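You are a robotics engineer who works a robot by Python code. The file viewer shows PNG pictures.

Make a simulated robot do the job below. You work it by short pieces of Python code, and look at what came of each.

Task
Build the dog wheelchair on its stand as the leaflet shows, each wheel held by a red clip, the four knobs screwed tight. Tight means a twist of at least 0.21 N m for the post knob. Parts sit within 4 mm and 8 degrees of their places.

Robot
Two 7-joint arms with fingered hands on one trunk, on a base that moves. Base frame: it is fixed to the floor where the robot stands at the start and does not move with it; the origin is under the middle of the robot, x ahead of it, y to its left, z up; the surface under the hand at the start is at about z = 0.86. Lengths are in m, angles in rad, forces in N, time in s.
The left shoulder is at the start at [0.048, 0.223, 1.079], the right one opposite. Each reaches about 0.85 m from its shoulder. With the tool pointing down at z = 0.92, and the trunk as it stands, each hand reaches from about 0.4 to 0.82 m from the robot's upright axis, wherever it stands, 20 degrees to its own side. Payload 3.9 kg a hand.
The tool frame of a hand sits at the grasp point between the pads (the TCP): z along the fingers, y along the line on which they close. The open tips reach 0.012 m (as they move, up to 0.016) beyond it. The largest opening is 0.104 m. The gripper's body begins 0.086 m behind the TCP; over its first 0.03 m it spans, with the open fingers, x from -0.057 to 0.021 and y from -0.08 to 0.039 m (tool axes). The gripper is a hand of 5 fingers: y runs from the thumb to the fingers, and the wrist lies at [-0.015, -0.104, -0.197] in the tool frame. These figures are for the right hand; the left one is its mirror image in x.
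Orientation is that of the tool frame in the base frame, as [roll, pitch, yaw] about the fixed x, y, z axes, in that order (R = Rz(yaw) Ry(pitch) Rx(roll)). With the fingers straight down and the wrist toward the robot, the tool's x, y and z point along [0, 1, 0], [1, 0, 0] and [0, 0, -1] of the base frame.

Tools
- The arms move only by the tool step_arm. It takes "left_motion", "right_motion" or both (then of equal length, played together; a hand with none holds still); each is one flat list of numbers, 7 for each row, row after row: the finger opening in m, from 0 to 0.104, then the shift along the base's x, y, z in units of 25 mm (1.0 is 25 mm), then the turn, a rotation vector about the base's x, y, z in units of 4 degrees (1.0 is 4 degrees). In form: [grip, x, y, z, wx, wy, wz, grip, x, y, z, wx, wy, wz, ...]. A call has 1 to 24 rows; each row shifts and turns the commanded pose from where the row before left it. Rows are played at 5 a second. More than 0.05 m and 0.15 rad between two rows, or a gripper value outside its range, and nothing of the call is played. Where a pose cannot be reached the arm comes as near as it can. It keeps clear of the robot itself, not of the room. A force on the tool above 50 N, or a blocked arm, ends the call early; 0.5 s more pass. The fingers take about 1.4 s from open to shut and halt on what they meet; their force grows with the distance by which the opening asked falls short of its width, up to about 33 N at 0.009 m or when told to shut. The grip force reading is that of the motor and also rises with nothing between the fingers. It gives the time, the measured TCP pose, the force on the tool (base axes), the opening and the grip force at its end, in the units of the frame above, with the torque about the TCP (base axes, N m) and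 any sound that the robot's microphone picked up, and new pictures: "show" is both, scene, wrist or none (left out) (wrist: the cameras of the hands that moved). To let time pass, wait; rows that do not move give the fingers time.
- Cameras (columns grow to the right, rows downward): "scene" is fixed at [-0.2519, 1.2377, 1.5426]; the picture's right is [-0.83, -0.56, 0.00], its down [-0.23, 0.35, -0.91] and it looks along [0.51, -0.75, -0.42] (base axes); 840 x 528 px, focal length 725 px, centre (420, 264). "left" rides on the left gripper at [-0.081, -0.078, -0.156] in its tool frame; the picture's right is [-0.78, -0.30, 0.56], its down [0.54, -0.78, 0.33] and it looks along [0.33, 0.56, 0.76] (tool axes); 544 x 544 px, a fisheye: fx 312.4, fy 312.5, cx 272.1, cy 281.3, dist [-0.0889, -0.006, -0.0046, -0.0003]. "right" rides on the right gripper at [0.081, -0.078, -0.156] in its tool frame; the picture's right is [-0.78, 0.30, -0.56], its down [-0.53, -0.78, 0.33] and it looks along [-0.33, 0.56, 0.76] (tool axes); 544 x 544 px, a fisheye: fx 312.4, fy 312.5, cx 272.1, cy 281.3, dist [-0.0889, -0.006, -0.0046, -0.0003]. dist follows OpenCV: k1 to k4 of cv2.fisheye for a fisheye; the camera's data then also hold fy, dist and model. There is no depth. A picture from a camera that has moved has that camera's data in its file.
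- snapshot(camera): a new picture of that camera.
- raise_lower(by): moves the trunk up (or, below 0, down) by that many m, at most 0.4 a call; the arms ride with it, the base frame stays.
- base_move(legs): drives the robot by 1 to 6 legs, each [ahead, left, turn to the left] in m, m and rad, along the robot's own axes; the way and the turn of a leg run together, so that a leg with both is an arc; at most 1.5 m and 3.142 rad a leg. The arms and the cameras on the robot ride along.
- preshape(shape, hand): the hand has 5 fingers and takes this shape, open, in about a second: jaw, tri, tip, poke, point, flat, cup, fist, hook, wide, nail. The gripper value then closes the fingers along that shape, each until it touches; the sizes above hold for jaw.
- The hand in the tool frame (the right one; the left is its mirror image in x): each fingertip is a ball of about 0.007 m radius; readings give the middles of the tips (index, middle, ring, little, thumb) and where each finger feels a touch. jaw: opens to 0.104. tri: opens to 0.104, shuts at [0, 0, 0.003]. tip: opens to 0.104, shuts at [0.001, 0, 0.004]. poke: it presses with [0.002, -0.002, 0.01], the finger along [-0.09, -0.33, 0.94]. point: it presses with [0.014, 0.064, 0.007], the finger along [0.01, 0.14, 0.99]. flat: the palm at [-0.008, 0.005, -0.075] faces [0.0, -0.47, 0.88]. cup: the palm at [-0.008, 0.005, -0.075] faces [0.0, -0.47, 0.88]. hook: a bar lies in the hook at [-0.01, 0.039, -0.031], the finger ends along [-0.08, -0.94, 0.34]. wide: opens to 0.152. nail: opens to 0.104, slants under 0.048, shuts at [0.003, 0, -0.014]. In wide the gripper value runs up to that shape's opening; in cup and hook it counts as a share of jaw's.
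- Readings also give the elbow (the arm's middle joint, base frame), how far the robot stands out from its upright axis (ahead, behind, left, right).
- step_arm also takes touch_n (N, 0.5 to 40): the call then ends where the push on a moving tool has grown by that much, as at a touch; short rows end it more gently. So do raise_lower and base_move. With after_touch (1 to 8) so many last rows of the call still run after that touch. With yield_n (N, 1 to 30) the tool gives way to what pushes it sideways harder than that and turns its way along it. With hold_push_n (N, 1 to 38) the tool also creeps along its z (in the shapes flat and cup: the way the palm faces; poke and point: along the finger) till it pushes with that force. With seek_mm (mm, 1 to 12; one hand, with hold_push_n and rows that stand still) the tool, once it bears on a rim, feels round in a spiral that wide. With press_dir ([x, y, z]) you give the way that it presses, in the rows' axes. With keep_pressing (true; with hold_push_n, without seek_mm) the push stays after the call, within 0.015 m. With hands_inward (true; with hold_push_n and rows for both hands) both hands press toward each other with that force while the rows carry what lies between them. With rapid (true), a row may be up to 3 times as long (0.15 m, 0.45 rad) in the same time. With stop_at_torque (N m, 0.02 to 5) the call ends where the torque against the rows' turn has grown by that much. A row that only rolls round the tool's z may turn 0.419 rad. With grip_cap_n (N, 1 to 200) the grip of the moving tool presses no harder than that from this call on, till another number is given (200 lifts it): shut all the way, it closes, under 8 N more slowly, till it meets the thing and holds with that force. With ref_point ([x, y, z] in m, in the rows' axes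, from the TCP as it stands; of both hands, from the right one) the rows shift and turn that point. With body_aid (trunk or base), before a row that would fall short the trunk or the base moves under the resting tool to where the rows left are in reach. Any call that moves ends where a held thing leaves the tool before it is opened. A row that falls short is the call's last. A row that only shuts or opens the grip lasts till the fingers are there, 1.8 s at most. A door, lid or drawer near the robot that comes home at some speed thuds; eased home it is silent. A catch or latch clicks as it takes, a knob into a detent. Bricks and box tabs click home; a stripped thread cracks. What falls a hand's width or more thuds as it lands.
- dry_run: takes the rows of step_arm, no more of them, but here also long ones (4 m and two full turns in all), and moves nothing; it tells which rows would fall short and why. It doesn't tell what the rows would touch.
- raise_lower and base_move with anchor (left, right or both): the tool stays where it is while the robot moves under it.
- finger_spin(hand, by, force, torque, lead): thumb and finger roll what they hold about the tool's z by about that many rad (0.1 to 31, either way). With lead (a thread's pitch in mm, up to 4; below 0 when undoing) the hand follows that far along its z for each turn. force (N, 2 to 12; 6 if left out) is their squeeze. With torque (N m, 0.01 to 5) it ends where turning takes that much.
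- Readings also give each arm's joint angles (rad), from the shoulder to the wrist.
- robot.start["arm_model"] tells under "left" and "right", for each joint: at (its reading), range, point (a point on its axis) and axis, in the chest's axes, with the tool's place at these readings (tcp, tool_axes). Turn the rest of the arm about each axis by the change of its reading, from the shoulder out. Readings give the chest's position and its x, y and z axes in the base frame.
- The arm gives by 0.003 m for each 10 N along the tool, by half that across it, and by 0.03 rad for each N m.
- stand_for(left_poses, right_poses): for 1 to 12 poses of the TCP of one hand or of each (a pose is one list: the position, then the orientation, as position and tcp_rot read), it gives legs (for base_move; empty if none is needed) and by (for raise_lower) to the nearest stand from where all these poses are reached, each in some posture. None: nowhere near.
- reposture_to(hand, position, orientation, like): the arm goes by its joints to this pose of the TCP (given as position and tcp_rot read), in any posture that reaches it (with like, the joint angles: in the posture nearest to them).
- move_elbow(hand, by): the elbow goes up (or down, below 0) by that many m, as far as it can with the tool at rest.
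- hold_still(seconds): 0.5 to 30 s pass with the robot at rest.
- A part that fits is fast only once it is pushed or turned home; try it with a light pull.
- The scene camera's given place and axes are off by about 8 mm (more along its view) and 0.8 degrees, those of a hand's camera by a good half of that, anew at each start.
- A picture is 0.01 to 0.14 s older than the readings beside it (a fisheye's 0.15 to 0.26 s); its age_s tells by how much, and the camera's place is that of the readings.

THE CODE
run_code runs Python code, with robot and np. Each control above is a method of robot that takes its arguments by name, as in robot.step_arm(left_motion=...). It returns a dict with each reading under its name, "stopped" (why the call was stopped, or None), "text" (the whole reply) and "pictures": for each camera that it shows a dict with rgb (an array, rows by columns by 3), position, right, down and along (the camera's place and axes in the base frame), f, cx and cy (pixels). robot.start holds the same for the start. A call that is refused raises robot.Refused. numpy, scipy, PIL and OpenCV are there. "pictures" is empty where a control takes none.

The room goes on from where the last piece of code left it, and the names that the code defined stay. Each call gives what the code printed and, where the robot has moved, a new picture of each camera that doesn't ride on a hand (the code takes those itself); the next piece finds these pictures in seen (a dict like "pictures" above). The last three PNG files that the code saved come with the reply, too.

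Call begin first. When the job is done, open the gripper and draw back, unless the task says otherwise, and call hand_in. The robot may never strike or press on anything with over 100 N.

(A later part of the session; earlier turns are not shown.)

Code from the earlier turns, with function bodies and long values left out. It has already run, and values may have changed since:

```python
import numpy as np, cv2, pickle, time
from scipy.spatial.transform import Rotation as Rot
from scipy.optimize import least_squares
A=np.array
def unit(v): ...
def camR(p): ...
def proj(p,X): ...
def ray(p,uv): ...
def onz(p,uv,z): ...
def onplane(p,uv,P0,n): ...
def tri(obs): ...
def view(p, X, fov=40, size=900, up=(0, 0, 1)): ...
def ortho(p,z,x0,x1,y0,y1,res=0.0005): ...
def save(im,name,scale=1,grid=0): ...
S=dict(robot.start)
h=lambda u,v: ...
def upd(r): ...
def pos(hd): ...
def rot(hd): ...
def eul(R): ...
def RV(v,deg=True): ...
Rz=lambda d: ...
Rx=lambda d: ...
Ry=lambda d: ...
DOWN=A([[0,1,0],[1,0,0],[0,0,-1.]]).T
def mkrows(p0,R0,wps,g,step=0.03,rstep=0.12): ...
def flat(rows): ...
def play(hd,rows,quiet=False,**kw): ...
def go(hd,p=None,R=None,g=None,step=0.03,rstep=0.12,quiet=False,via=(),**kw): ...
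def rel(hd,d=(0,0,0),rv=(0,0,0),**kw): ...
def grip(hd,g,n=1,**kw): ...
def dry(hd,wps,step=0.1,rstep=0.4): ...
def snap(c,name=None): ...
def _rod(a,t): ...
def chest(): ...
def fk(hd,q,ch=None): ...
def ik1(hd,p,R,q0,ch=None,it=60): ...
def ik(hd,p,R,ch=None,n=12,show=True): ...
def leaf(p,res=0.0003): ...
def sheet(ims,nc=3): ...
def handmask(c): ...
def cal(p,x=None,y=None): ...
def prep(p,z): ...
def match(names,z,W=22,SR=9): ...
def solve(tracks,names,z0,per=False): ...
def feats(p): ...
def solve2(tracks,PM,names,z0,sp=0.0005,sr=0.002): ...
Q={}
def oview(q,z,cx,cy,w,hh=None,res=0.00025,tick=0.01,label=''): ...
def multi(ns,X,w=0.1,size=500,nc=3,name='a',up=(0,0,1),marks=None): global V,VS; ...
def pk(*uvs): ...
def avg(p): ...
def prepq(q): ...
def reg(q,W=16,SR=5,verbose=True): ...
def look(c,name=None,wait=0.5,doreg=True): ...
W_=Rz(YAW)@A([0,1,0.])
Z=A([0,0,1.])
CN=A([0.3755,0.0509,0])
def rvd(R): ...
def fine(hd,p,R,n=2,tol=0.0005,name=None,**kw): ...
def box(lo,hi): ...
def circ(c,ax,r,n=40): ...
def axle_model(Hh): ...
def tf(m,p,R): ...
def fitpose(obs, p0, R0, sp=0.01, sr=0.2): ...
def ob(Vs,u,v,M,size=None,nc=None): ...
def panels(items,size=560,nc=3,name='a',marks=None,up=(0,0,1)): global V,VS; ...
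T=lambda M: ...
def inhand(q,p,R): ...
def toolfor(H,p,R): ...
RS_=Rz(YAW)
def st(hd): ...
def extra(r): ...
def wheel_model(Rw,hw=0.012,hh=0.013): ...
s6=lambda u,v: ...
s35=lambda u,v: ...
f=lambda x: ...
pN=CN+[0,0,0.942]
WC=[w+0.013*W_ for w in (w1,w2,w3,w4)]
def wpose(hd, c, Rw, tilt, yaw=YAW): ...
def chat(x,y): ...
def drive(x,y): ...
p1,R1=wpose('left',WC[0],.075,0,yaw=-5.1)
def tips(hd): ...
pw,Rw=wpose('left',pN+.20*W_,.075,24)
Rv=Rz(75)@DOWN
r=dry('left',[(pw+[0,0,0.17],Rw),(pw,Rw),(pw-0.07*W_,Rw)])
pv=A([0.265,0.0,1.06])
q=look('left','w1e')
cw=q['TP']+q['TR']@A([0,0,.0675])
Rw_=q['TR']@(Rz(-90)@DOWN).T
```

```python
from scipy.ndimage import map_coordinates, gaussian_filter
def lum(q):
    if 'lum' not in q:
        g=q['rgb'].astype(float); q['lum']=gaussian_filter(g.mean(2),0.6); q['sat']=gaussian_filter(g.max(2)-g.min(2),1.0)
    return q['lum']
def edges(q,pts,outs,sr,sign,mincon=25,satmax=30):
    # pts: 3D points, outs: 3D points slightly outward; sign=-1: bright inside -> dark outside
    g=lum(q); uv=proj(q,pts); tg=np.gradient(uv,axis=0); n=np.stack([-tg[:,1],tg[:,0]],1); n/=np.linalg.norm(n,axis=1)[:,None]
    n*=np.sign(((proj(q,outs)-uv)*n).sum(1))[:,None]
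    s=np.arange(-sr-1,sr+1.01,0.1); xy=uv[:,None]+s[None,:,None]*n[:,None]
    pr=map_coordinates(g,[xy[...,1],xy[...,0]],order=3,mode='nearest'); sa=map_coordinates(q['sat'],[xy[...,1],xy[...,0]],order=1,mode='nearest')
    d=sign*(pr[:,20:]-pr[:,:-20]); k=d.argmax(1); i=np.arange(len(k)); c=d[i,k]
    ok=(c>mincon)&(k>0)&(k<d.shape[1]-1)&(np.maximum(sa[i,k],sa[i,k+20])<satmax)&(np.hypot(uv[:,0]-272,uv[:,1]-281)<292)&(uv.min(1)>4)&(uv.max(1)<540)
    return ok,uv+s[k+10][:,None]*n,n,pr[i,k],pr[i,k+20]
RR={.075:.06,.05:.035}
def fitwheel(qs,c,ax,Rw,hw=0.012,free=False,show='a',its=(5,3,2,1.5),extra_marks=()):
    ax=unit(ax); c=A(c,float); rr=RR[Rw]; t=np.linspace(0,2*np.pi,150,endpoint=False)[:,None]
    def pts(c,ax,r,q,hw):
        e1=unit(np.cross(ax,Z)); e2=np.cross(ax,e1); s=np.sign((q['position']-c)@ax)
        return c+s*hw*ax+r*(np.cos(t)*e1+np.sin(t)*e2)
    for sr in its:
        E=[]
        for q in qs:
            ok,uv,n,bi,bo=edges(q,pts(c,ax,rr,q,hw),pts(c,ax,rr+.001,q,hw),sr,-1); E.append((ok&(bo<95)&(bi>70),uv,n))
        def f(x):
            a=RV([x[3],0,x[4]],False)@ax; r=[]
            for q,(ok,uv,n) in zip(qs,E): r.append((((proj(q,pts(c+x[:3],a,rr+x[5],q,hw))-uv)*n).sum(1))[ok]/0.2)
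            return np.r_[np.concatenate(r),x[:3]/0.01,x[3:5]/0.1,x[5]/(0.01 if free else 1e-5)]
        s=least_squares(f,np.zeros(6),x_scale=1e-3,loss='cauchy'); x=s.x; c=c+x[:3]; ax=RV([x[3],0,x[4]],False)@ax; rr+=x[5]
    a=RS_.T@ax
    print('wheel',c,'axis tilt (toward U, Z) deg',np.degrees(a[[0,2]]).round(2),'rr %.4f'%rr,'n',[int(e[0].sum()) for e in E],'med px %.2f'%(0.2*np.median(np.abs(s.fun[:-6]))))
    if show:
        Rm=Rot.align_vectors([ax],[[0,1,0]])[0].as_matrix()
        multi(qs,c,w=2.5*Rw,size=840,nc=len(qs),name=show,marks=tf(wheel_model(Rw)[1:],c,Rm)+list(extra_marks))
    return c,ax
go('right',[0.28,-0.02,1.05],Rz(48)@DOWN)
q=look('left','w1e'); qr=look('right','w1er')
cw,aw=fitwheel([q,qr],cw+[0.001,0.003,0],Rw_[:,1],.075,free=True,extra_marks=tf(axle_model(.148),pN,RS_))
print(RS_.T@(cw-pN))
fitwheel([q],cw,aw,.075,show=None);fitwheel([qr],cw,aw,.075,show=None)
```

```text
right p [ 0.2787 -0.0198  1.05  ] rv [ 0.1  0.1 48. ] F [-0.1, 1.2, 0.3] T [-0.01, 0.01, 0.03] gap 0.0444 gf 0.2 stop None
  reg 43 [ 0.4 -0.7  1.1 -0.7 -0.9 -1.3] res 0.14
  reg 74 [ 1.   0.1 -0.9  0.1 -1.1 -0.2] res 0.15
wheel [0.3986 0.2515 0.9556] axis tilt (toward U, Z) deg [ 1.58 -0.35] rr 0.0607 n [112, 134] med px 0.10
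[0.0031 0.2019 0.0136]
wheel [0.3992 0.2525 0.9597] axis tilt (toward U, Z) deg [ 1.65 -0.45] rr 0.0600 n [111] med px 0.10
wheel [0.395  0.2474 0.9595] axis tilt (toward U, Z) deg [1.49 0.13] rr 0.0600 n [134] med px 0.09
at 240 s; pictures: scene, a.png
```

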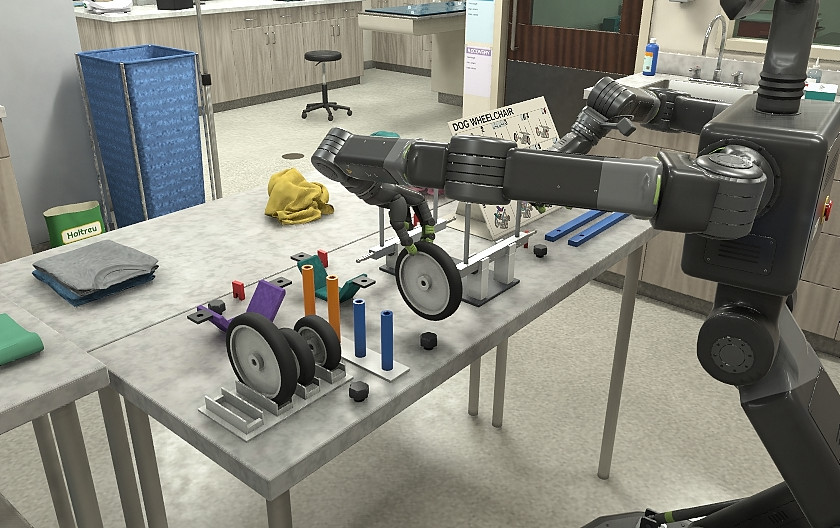

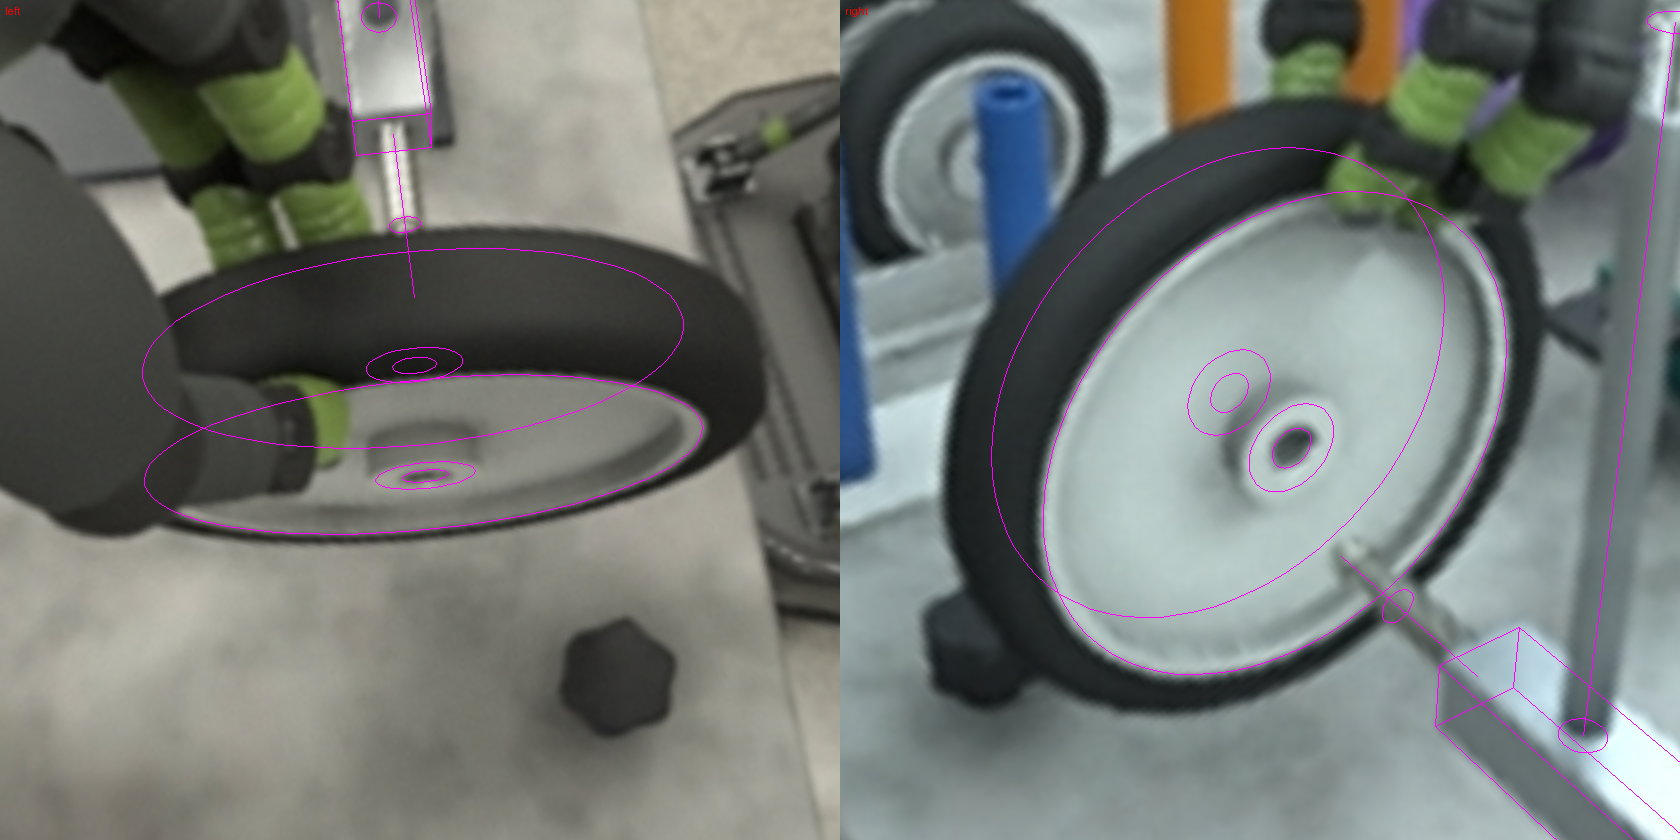

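```python
RR[.075]=0.061; RR[.05]=0.036
cw,aw=fitwheel([q,qr],cw,aw,.075,show=None)
def wheel_to(hd,q,cw,aw,ct,at=W_):
    dR=Rot.align_vectors([at],[aw])[0].as_matrix(); Rt=dR@q['TR']; return ct+dR@(q['TP']-cw),Rt
pN=CN+[0,0,0.9425]
pt,Rt=wheel_to('left',q,cw,aw,pN+0.186*W_)
rel('left',pt-q['TP'],rvd(Rt@q['TR'].T),step=0.005,touch_n=3)
q=look('left','w1f'); qr=look('right','w1fr')
cw,aw=fitwheel([q,qr],pN+0.186*W_,W_,.075,extra_marks=tf(axle_model(.148),pN,RS_)); print(RS_.T@(cw-pN))
multi(['w1fr','an7l','w1er','w1f'],pN+0.155*W_,w=0.07,size=700,nc=2,name='b',marks=tf(axle_model(.148),pN,RS_)+[pN+0.1622*W_])
```

```text
wheel [0.3986 0.2515 0.9556] axis tilt (toward U, Z) deg [ 1.58 -0.35] rr 0.0607 n [112, 134] med px 0.10
left p [0.4175 0.233  1.0061] rv [-18.1  20.1 -92.7] F [0.1, 0.0, -1.5] T [0.01, -0.05, 0.0] gap 0.0161 gf 14.0 stop None
  reg 36 [ 0.1 -0.2  0.4 -0.1 -0.4 -0.2] res 0.16
  reg 59 [-0.   0.1 -0.3 -0.  -0.1  0.1] res 0.14
wheel [0.3939 0.2366 0.9424] axis tilt (toward U, Z) deg [-0.98 -0.15] rr 0.0606 n [113, 133] med px 0.10
[-0.      0.1866 -0.0001]
at 242 s; pictures: scene, a.png, b.png
```

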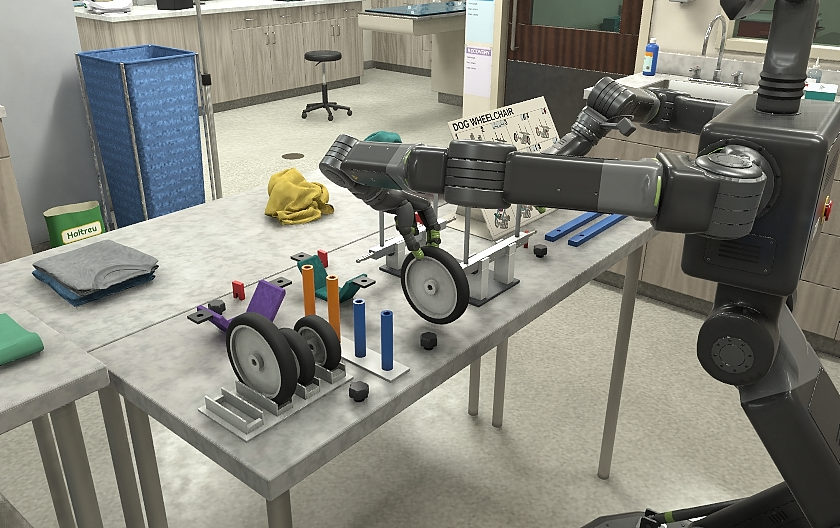

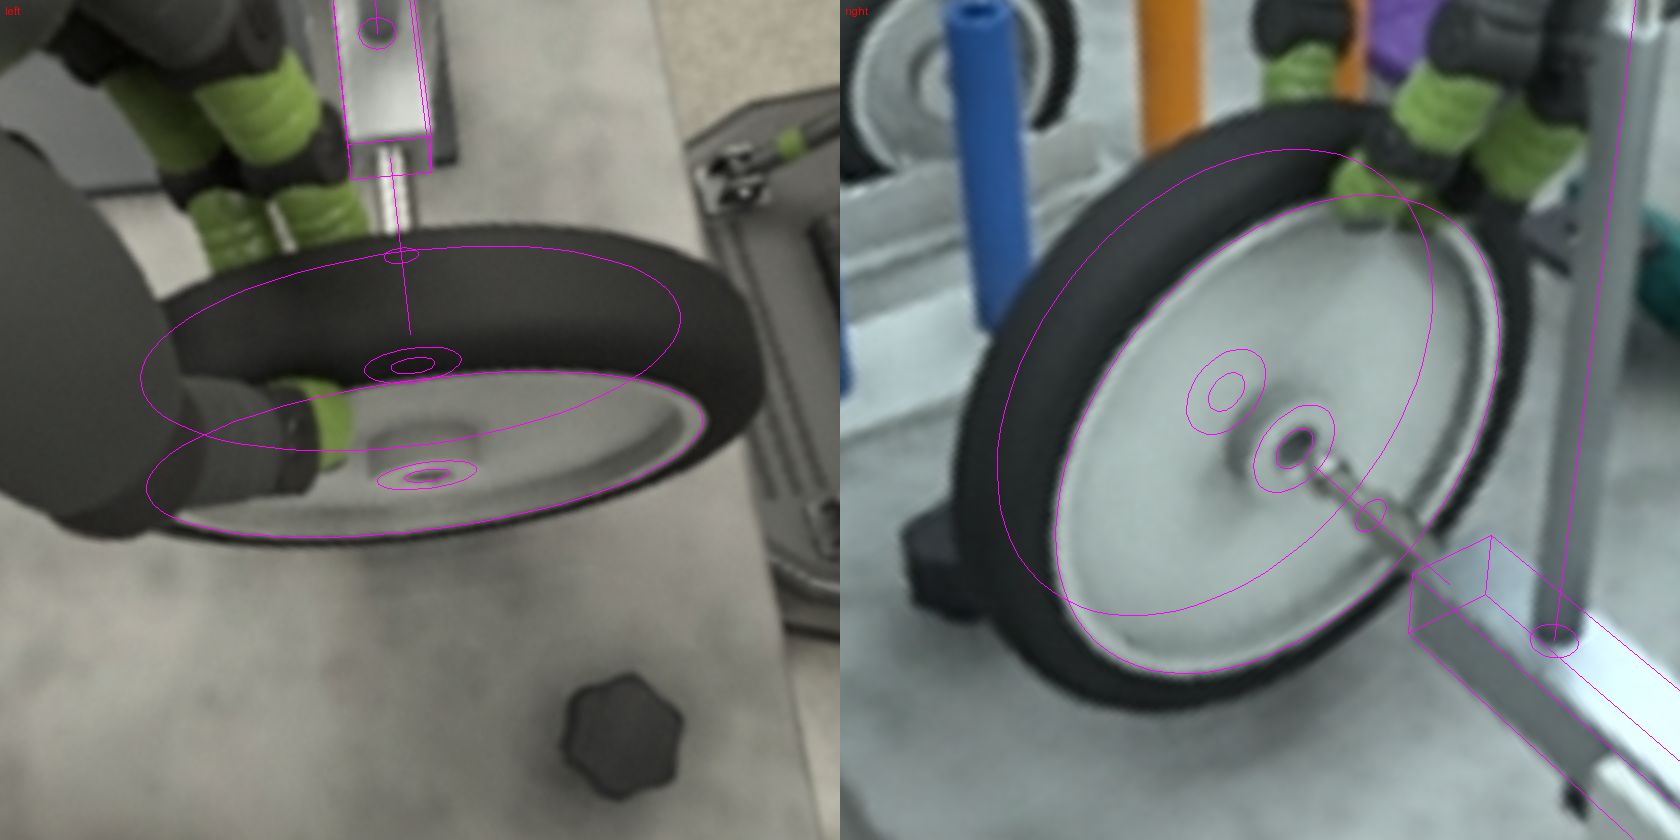

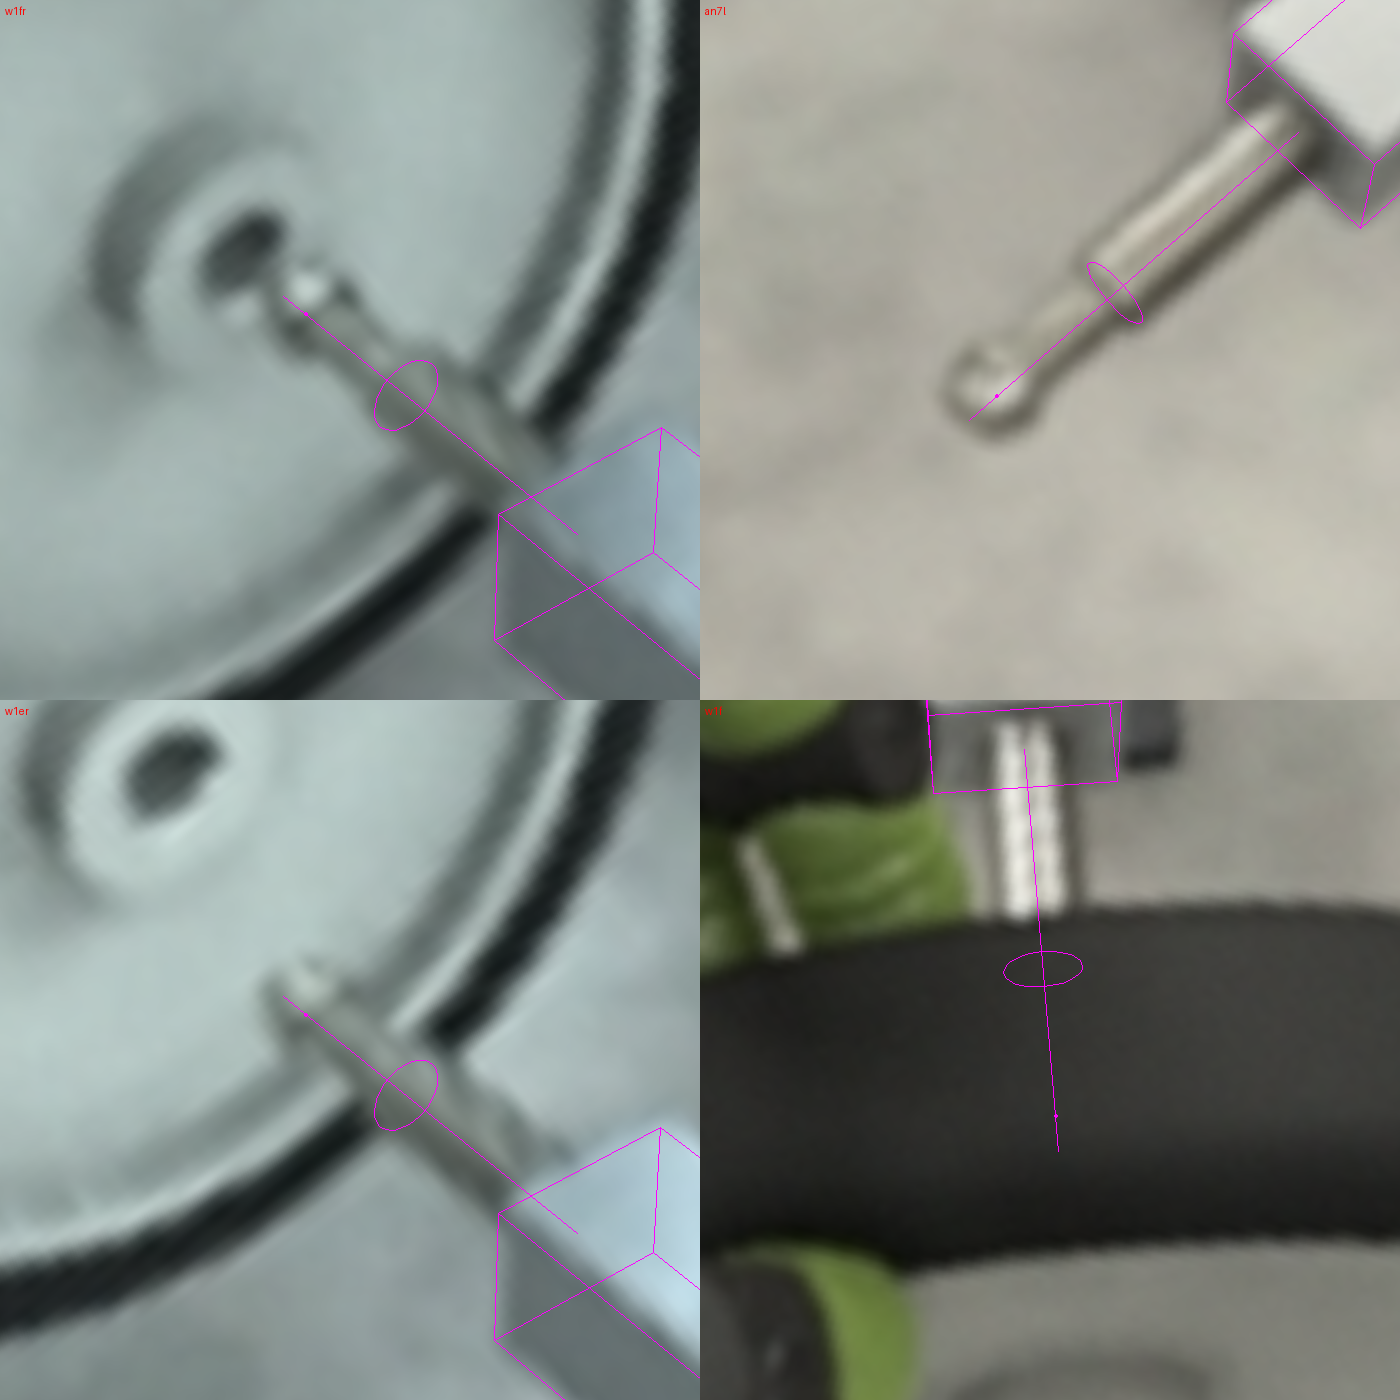

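```python
pN=CN+[0,0,0.943]
pt,Rt=wheel_to('left',q,cw,unit(aw+0.3*(W_-aw)),pN+0.186*W_)
rel('left',pt-q['TP'],rvd(Rt@q['TR'].T),quiet=True)
p0=pos('left')
r=rel('left',-0.056*W_,step=0.002,touch_n=5); print(RS_.T@(pos('left')-p0)); tips('left')
q=look('left','w1g'); qr=look('right','w1gr'); print(S['left_mean force'])
cw,aw=fitwheel([q,qr],pN+0.186*W_+(pos('left')-p0),W_,.075,extra_marks=tf(axle_model(.148),pN,RS_)); print(RS_.T@(cw-pN))
```

```text
left p [0.4114 0.1769 1.0058] rv [-17.7  20.4 -93.2] F [0.3, 2.9, 1.3] T [0.1, 0.0, -0.02] gap 0.017 gf 13.9 stop None
[-0.0001 -0.0555 -0.0003]
   tips [[-0.0095, 0.0141, 0.004], [0.0093, 0.0145, 0.0037], [-0.0003, -0.0188, 0.0027]] touch [[-0.0094, 0.0099, 0.0038], [0.0086, 0.0097, 0.0042], [0.0002, -0.0139, 0.0033]]
  reg 79 [ 1.2  0.6 -0.5 -0.3 -1.2  0.2] res 0.14
  reg 40 [ 0.1  0.1 -0.3  0.4  0.4  0.5] res 0.16
[1.08, 3.71, 2.44]
wheel [0.3887 0.1835 0.943 ] axis tilt (toward U, Z) deg [0.86 2.02] rr 0.0602 n [110, 119] med px 0.19
[ 0.      0.1333 -0.    ]
at 250 s; pictures: scene, a.png
```

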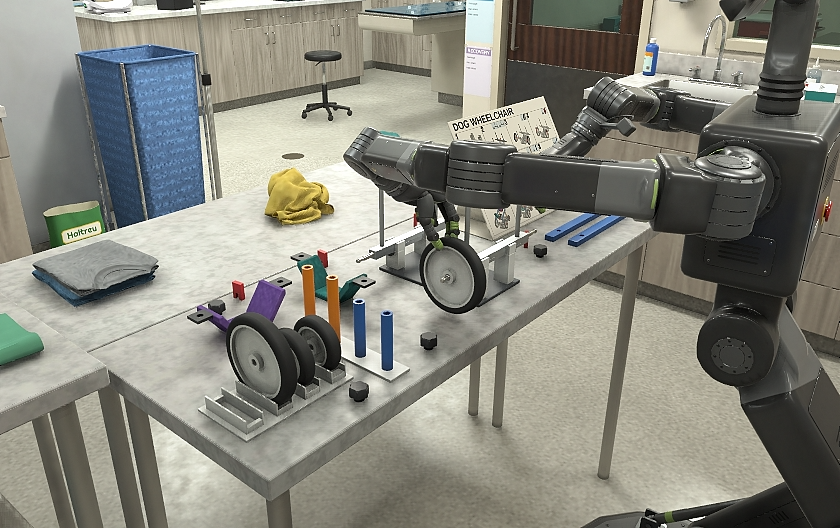

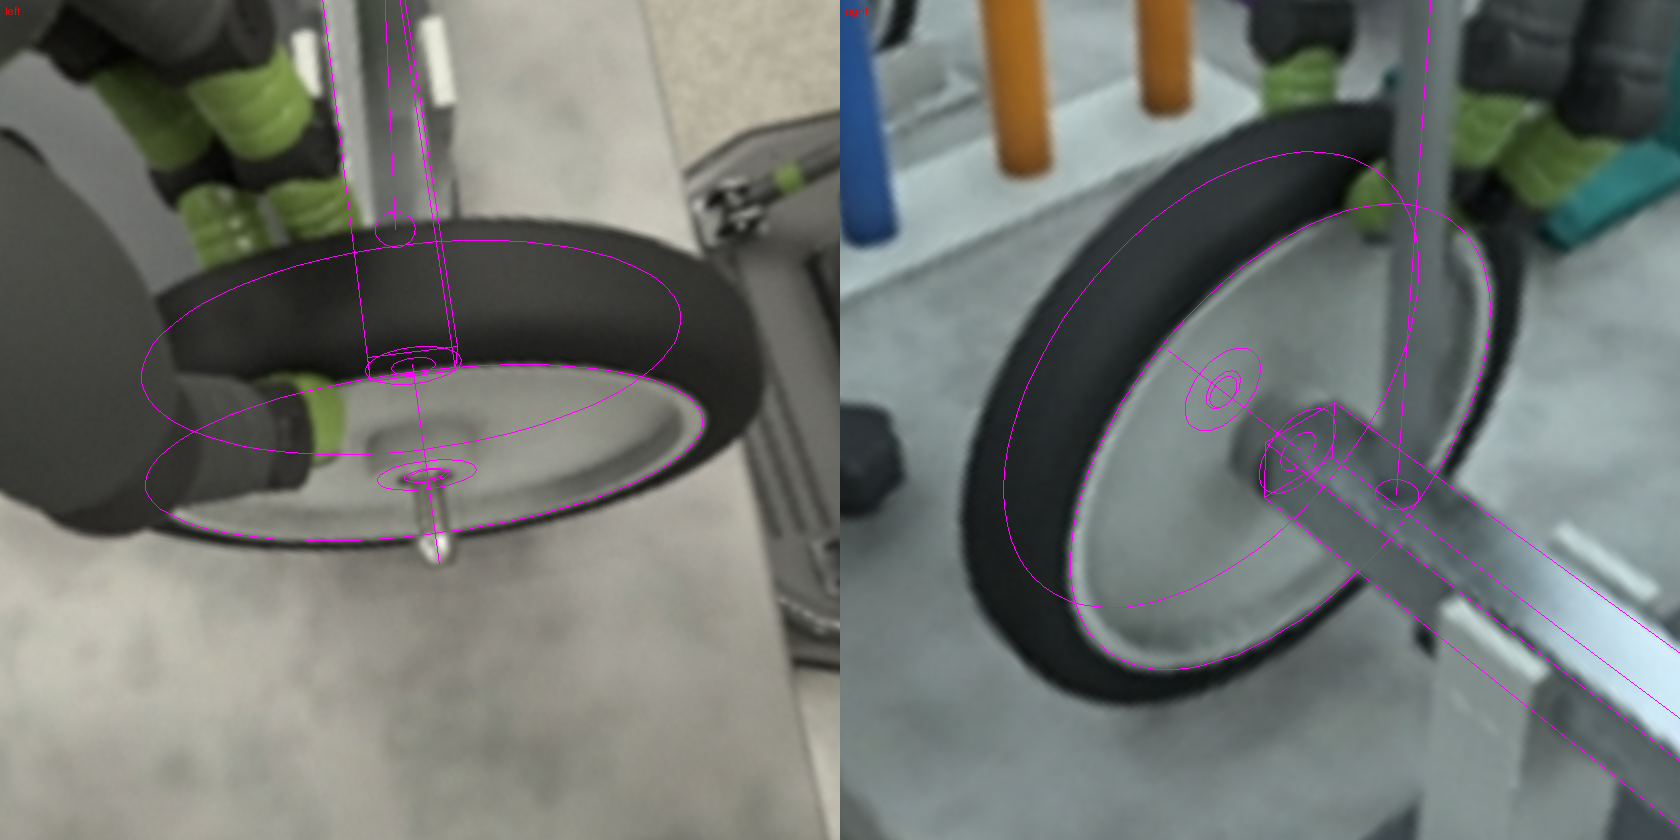

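```python
rel('left',0.0012*W_+[0,0,0.0005],quiet=True)
grip('left',0.036)
rel('left',-0.035*rot('left')[:,2],step=0.008,touch_n=3)
rel('left',0.03*W_+[0,0,0.01],step=0.015,touch_n=3)
q=look('left','w1h'); qr=look('right','w1hr')
cw,aw=fitwheel([q,qr],pN+0.1333*W_,W_,.075,extra_marks=tf(axle_model(.148),pN,RS_)); print(RS_.T@(cw-pN))
```

```text
left p [0.4114 0.1768 1.0064] rv [-17.9  20.3 -93.1] F [-0.1, 0.6, -0.1] T [-0.01, 0.0, 0.05] gap 0.035 gf 0.0 stop None
left p [0.4264 0.1756 1.0398] rv [-17.9  20.3 -93.1] F [-0.4, -1.1, 0.1] T [0.02, 0.0, 0.02] gap 0.035 gf 0.1 stop None
left p [0.4312 0.2032 1.0487] rv [-17.9  20.3 -92.9] F [0.0, 1.0, -0.4] T [-0.05, 0.02, 0.05] gap 0.035 gf 0.0 stop None
  reg 53 [-0.5 -0.2  0.4 -0.5 -0.2 -0.8] res 0.14
  reg 38 [ 0.   0.2 -0.4 -0.   0.2  0.3] res 0.15
wheel [0.3886 0.1828 0.9432] axis tilt (toward U, Z) deg [ 0.35 -0.27] rr 0.0605 n [120, 131] med px 0.10
[0.     0.1326 0.0002]
at 257 s; pictures: scene, a.png
```

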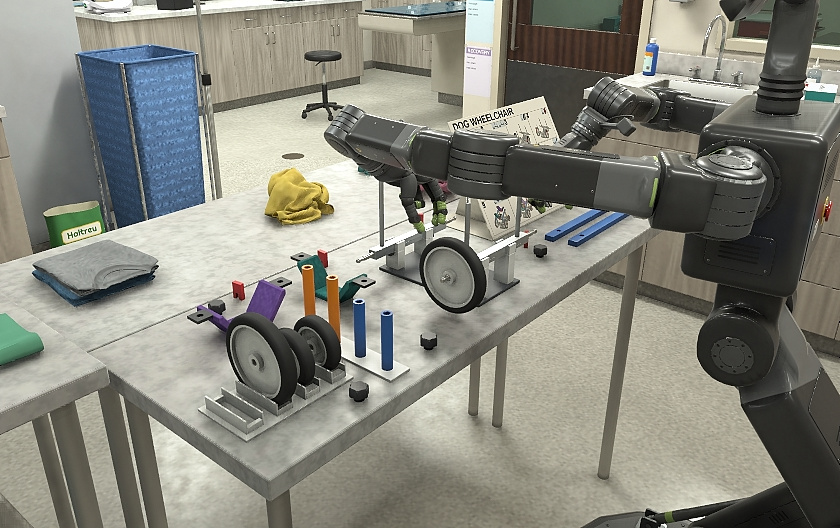

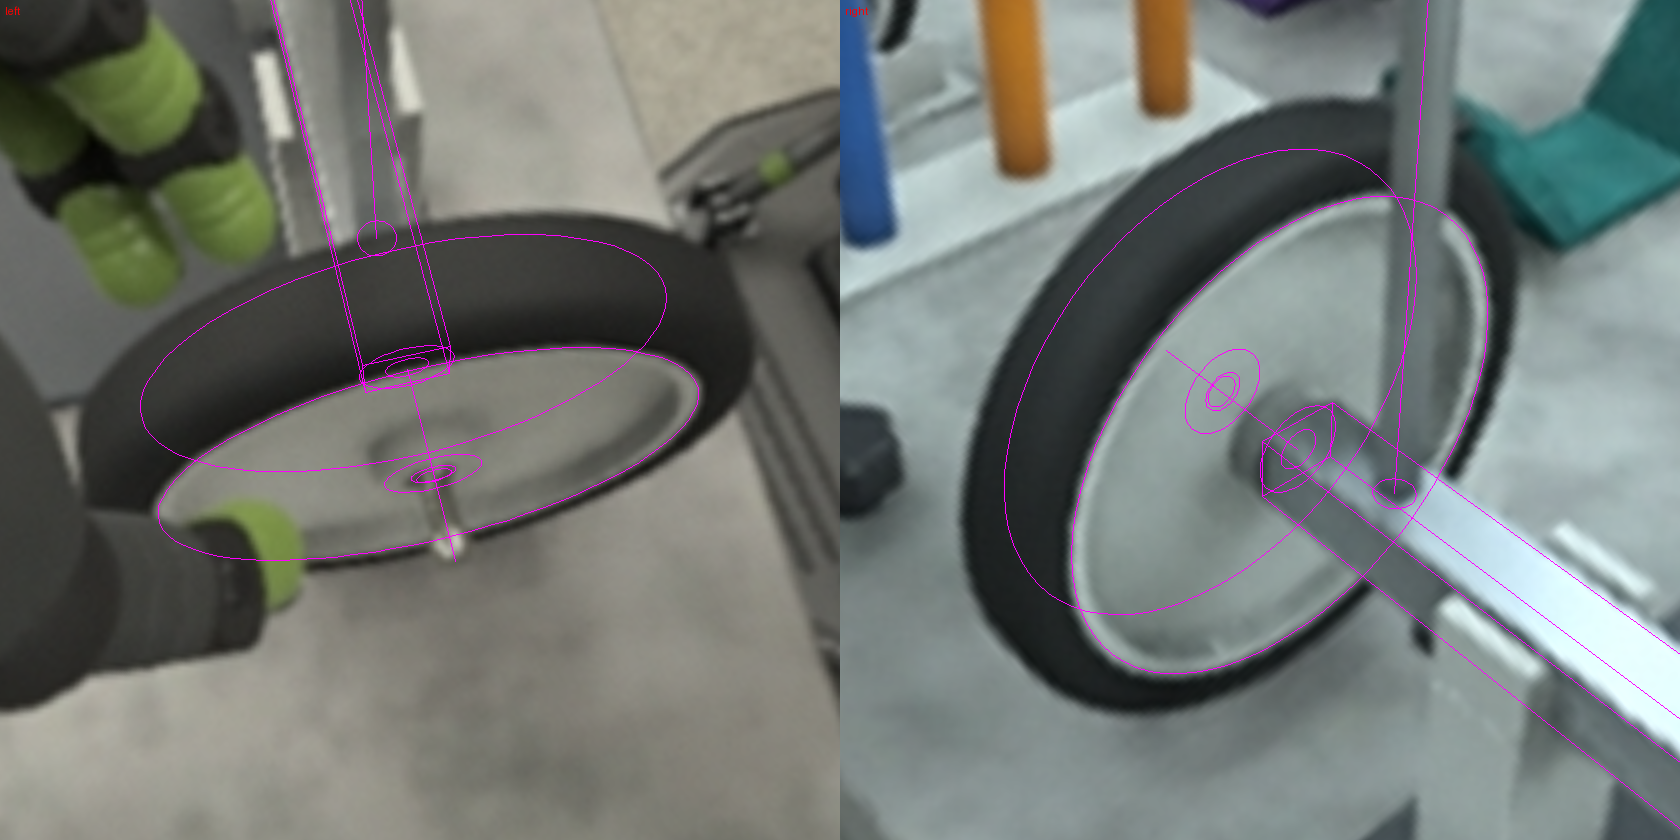

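```python
go('left',[0.42,0.30,1.20],Rz(-70)@DOWN,via=[([0.44,0.24,1.12],None)])
go('right',[0.30,-0.05,1.20],Rz(70)@DOWN,via=[([0.27,-0.02,1.15],None)])
grip('right',0.040,quiet=True,grip_cap_n=14)
drive(-0.05,0.47)
p1,R1=wpose('right',WC[1],.075,0,yaw=-5.1)
r=dry('right',[(p1+[0,0,0.15],R1),(p1,R1),(p1+[0,0,0.2],R1)])
if 'every row' in r['text']:
    go('right',p1+[0,0,0.15],R1)
    go('right',p1+[0,0,0.035],R1,step=0.015,touch_n=4); q=fine('right',p1+[0,0,0.035],R1,name='w2b',n=1)
    print(WC[1]); c2,a2=fitwheel([q,Q['w1b'],Q['LS8'],Q['LS5']],WC[1],W_,.075,show=None)
    multi(['w2b'],WC[1],w=0.2,size=800,nc=1,marks=tf(wheel_model(.075),c2,Rz(-5.1)))
```

```text
left p [0.4157 0.3021 1.1986] rv [ -0.2  -0.1 -70. ] F [0.2, 0.3, -0.3] T [-0.01, 0.0, -0.01] gap 0.035 gf 0.1 stop None
right p [ 0.3018 -0.048   1.2001] rv [ 0.2 -0.3 70.4] F [-0.1, -0.2, -0.1] T [0.0, -0.03, -0.01] gap 0.0444 gf 0.0 stop None
base [-0.0518, 0.4645, 0.009] None
7 rows: every row is in reach
right fingertips at the last pose, as now bent (base frame): [[0.472, 0.623, 1.201], [0.489, 0.622, 1.201], [0.502, 0.586, 1.26], [0.514, 0.584, 1.267], [0.475, 0.568, 1.202]]
right p [0.4782 0.5964 1.1566] rv [-0.2  0.2 84.8] F [-0.5, 0.1, 0.4] T [-0.02, -0.02, -0.01] gap 0.0399 gf 0.0 stop None
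right p [0.4763 0.5953 1.0382] rv [ 0.1 -0.3 84.8] F [-0.2, -0.2, -0.2] T [-0.01, 0.01, -0.03] gap 0.0399 gf 0.0 stop None
  reg 29 [ 0.1  0.9 -0.6  0.6 -0.3  0.7] res 0.10
  err mm [1.5 0.4 3. ] deg [-0.31  0.05  0.04]
  reg 27 [-0.2 -0.6 -1.  -0.3  0.1  1.6] res 0.10
  err mm [ 0.1 -0.2  0.1] deg [ 0.13 -0.15 -0.15]
[0.4777 0.5966 0.9388]
wheel [0.4763 0.5968 0.9382] axis tilt (toward U, Z) deg [-0.03  0.36] rr 0.0610 n [94, 52, 113, 116] med px 0.10
at 276 s; pictures: scene, a.png
```

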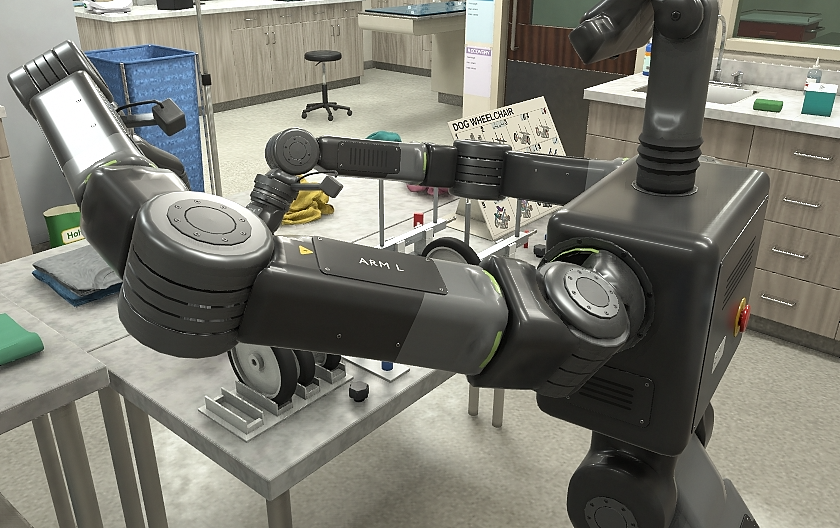

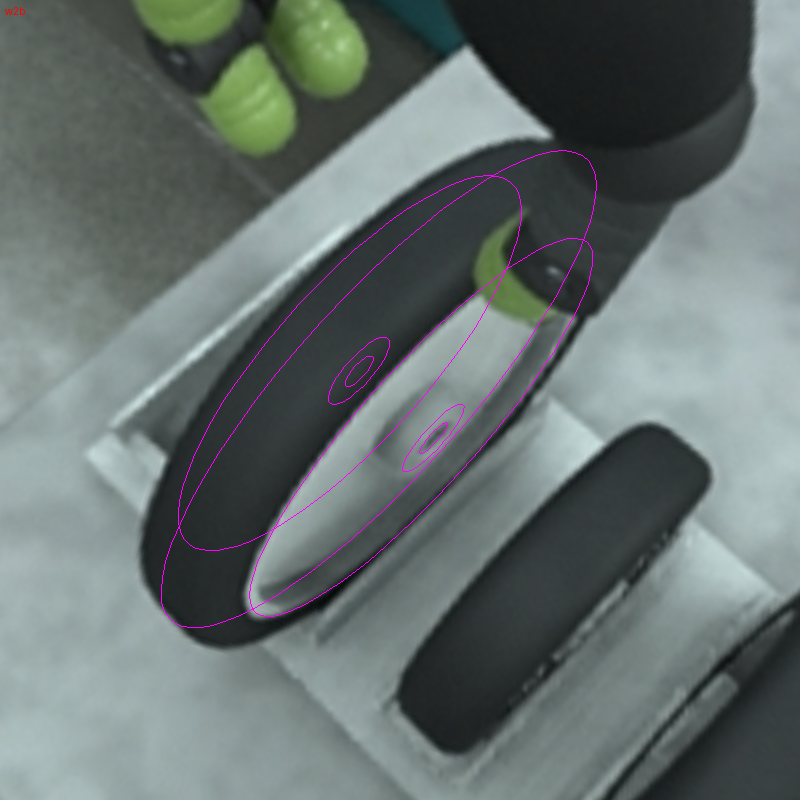

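```python
p1,R1=wpose('right',c2,.075,0,yaw=-5.6)
r=rel('right',p1-q['TP'],rvd(R1@q['TR'].T),step=0.006,touch_n=4)
assert not r['stopped']
grip('right',0.0,n=3,grip_cap_n=14); tips('right')
r=rel('right',[0,0,0.035],step=0.005); 
r=rel('right',[0,0,0.06],step=0.012); tips('right')
assert S['right_finger_gap']>0.012
go('right',[0.43,0.50,1.26],None,step=0.02,via=[([0.47,0.58,1.2],None)])
go('left',[0.38,0.86,1.22],None,quiet=True)
drive(-0.08,0.0); tips('right')
pw,Rw=wpose('right',pN-.195*W_,.075,24)
pv=A([0.28,0.10,1.08]); Rv=Rz(-52)@DOWN
r=dry('right',[([0.38,-0.14,1.26],None),(pw+[0,0,0.17],Rw),(pw,Rw),(pw+0.07*W_,Rw)]); r2=dry('left',[([0.27,0.15,1.2],Rv),(pv,Rv)])
```

```text
right p [0.4783 0.5965 1.0069] rv [-0.  -0.2 84.5] F [2.0, 0.6, 1.3] T [0.01, -0.02, 0.0] gap 0.0399 gf 0.0 stop None
right p [0.4781 0.5966 1.0069] rv [ 0.1 -0.3 84.5] F [0.5, 0.0, 0.3] T [0.0, 0.03, 0.0] gap 0.0183 gf 14.1 stop None
   tips [[0.0075, 0.0161, 0.0042], [-0.0072, 0.0164, 0.003], [-0.0005, -0.0183, 0.0029]] touch [[0.0078, 0.0104, 0.0045], [-0.0085, 0.0105, 0.0031], [-0.0003, -0.013, 0.0024]]
right p [0.478  0.5956 1.0421] rv [-0.  -0.2 84.5] F [-0.1, 0.3, -2.0] T [0.0, -0.01, 0.01] gap 0.0183 gf 14.3 stop None
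right p [0.4776 0.5962 1.0996] rv [ 0.1 -0.3 84.5] F [0.1, 0.2, -1.9] T [-0.01, 0.0, 0.0] gap 0.0183 gf 13.9 stop None
   tips [[0.0096, 0.0162, 0.0052], [-0.0072, 0.0164, 0.003], [0.0015, -0.0179, 0.003]] touch [[0.0089, 0.011, 0.0047], [-0.0078, 0.0109, 0.0026], [0.0008, -0.0131, 0.0026]]
right p [0.4278 0.5011 1.2622] rv [ 0.1 -0.3 84.5] F [0.5, 0.3, -1.8] T [-0.04, -0.03, 0.0] gap 0.0184 gf 13.6 stop None
base [-0.0796, -0.0027, -0.0] None
   tips [[0.0096, 0.0162, 0.0052], [-0.0072, 0.0164, 0.003], [0.0015, -0.0179, 0.003]] touch [[0.0094, 0.0102, 0.0042], [-0.0073, 0.0112, 0.0028], [0.0008, -0.0127, 0.0028]]
7 rows: every row is in reach
right fingertips at the last pose, as now bent (base frame): [[0.381, -0.056, 1.004], [0.397, -0.057, 0.998], [0.439, -0.081, 1.054], [0.451, -0.084, 1.052], [0.386, -0.09, 1.001]]
5 rows: every row is in reach
left fingertips at the last pose, as now bent (base frame): [[0.289, 0.078, 1.074], [0.303, 0.088, 1.074], [0.296, 0.124, 1.133], [0.305, 0.132, 1.14], [0.265, 0.123, 1.075]]
at 290 s; pictures: scene
```

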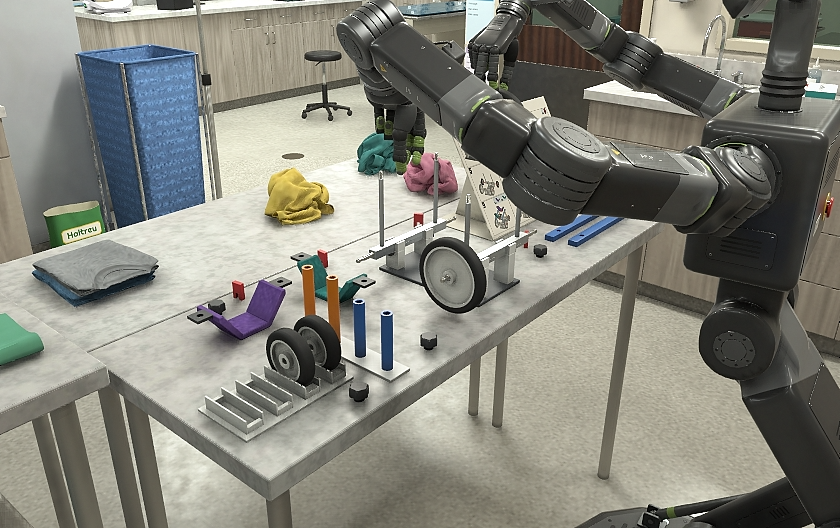

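```python
go('right',pw+[0,0,0.17],Rw,step=0.02,rstep=0.06,via=[([0.38,-0.14,1.26],None)])
go('right',pw+[0,0,0.035],Rw,step=0.012,touch_n=4); tips('right')
pv=A([0.275,0.09,1.06]); Rv=Rz(-58)@DOWN
go('left',pv,Rv,via=[([0.27,0.15,1.2],Rv)])
q=look('right','w2e'); qo=look('left','w2eo')
cw=q['TP']+q['TR']@A([0,0,.0675])
cw,aw=fitwheel([q,qo],cw,q['TR'][:,1],.075,extra_marks=tf(axle_model(.148),pN,RS_)); print(RS_.T@(cw-pN))
multi(['w2e','w2eo','an7'],pN-0.145*W_,w=0.07,size=560,nc=3,name='b',marks=tf(axle_model(.148),pN,RS_)+[pN-0.1622*W_])
```

```text
right p [ 0.3821 -0.1419  1.1733] rv [19.5 17.6 83. ] F [-0.1, 0.6, -2.3] T [0.03, -0.08, -0.03] gap 0.0182 gf 14.1 stop None
right p [ 0.3829 -0.1456  1.04  ] rv [19.5 17.6 83. ] F [0.4, 0.4, -2.9] T [0.03, -0.01, 0.04] gap 0.0184 gf 14.0 stop None
   tips [[0.0096, 0.0149, 0.0043], [-0.0089, 0.0161, 0.0044], [-0.0001, -0.0182, 0.0027]] touch [[0.0089, 0.0106, 0.0044], [-0.0091, 0.0113, 0.0047], [0.0, -0.0133, 0.0017]]
left p [0.276  0.0908 1.0593] rv [  0.1   0.4 -58.1] F [-0.5, 0.2, -0.1] T [0.0, 0.02, 0.03] gap 0.035 gf 0.0 stop None
  reg 35 [ 0.7  1.  -0.4  0.4 -0.7  0.3] res 0.11
  reg 94 [-0.4 -0.3  0.6  0.2 -0.2 -0.8] res 0.15
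wheel [ 0.3604 -0.144   0.9758] axis tilt (toward U, Z) deg [-0.15  0.52] rr 0.0608 n [110, 129] med px 0.11
[ 0.0043 -0.1954  0.0328]
at 305 s; pictures: scene, a.png, b.png
```

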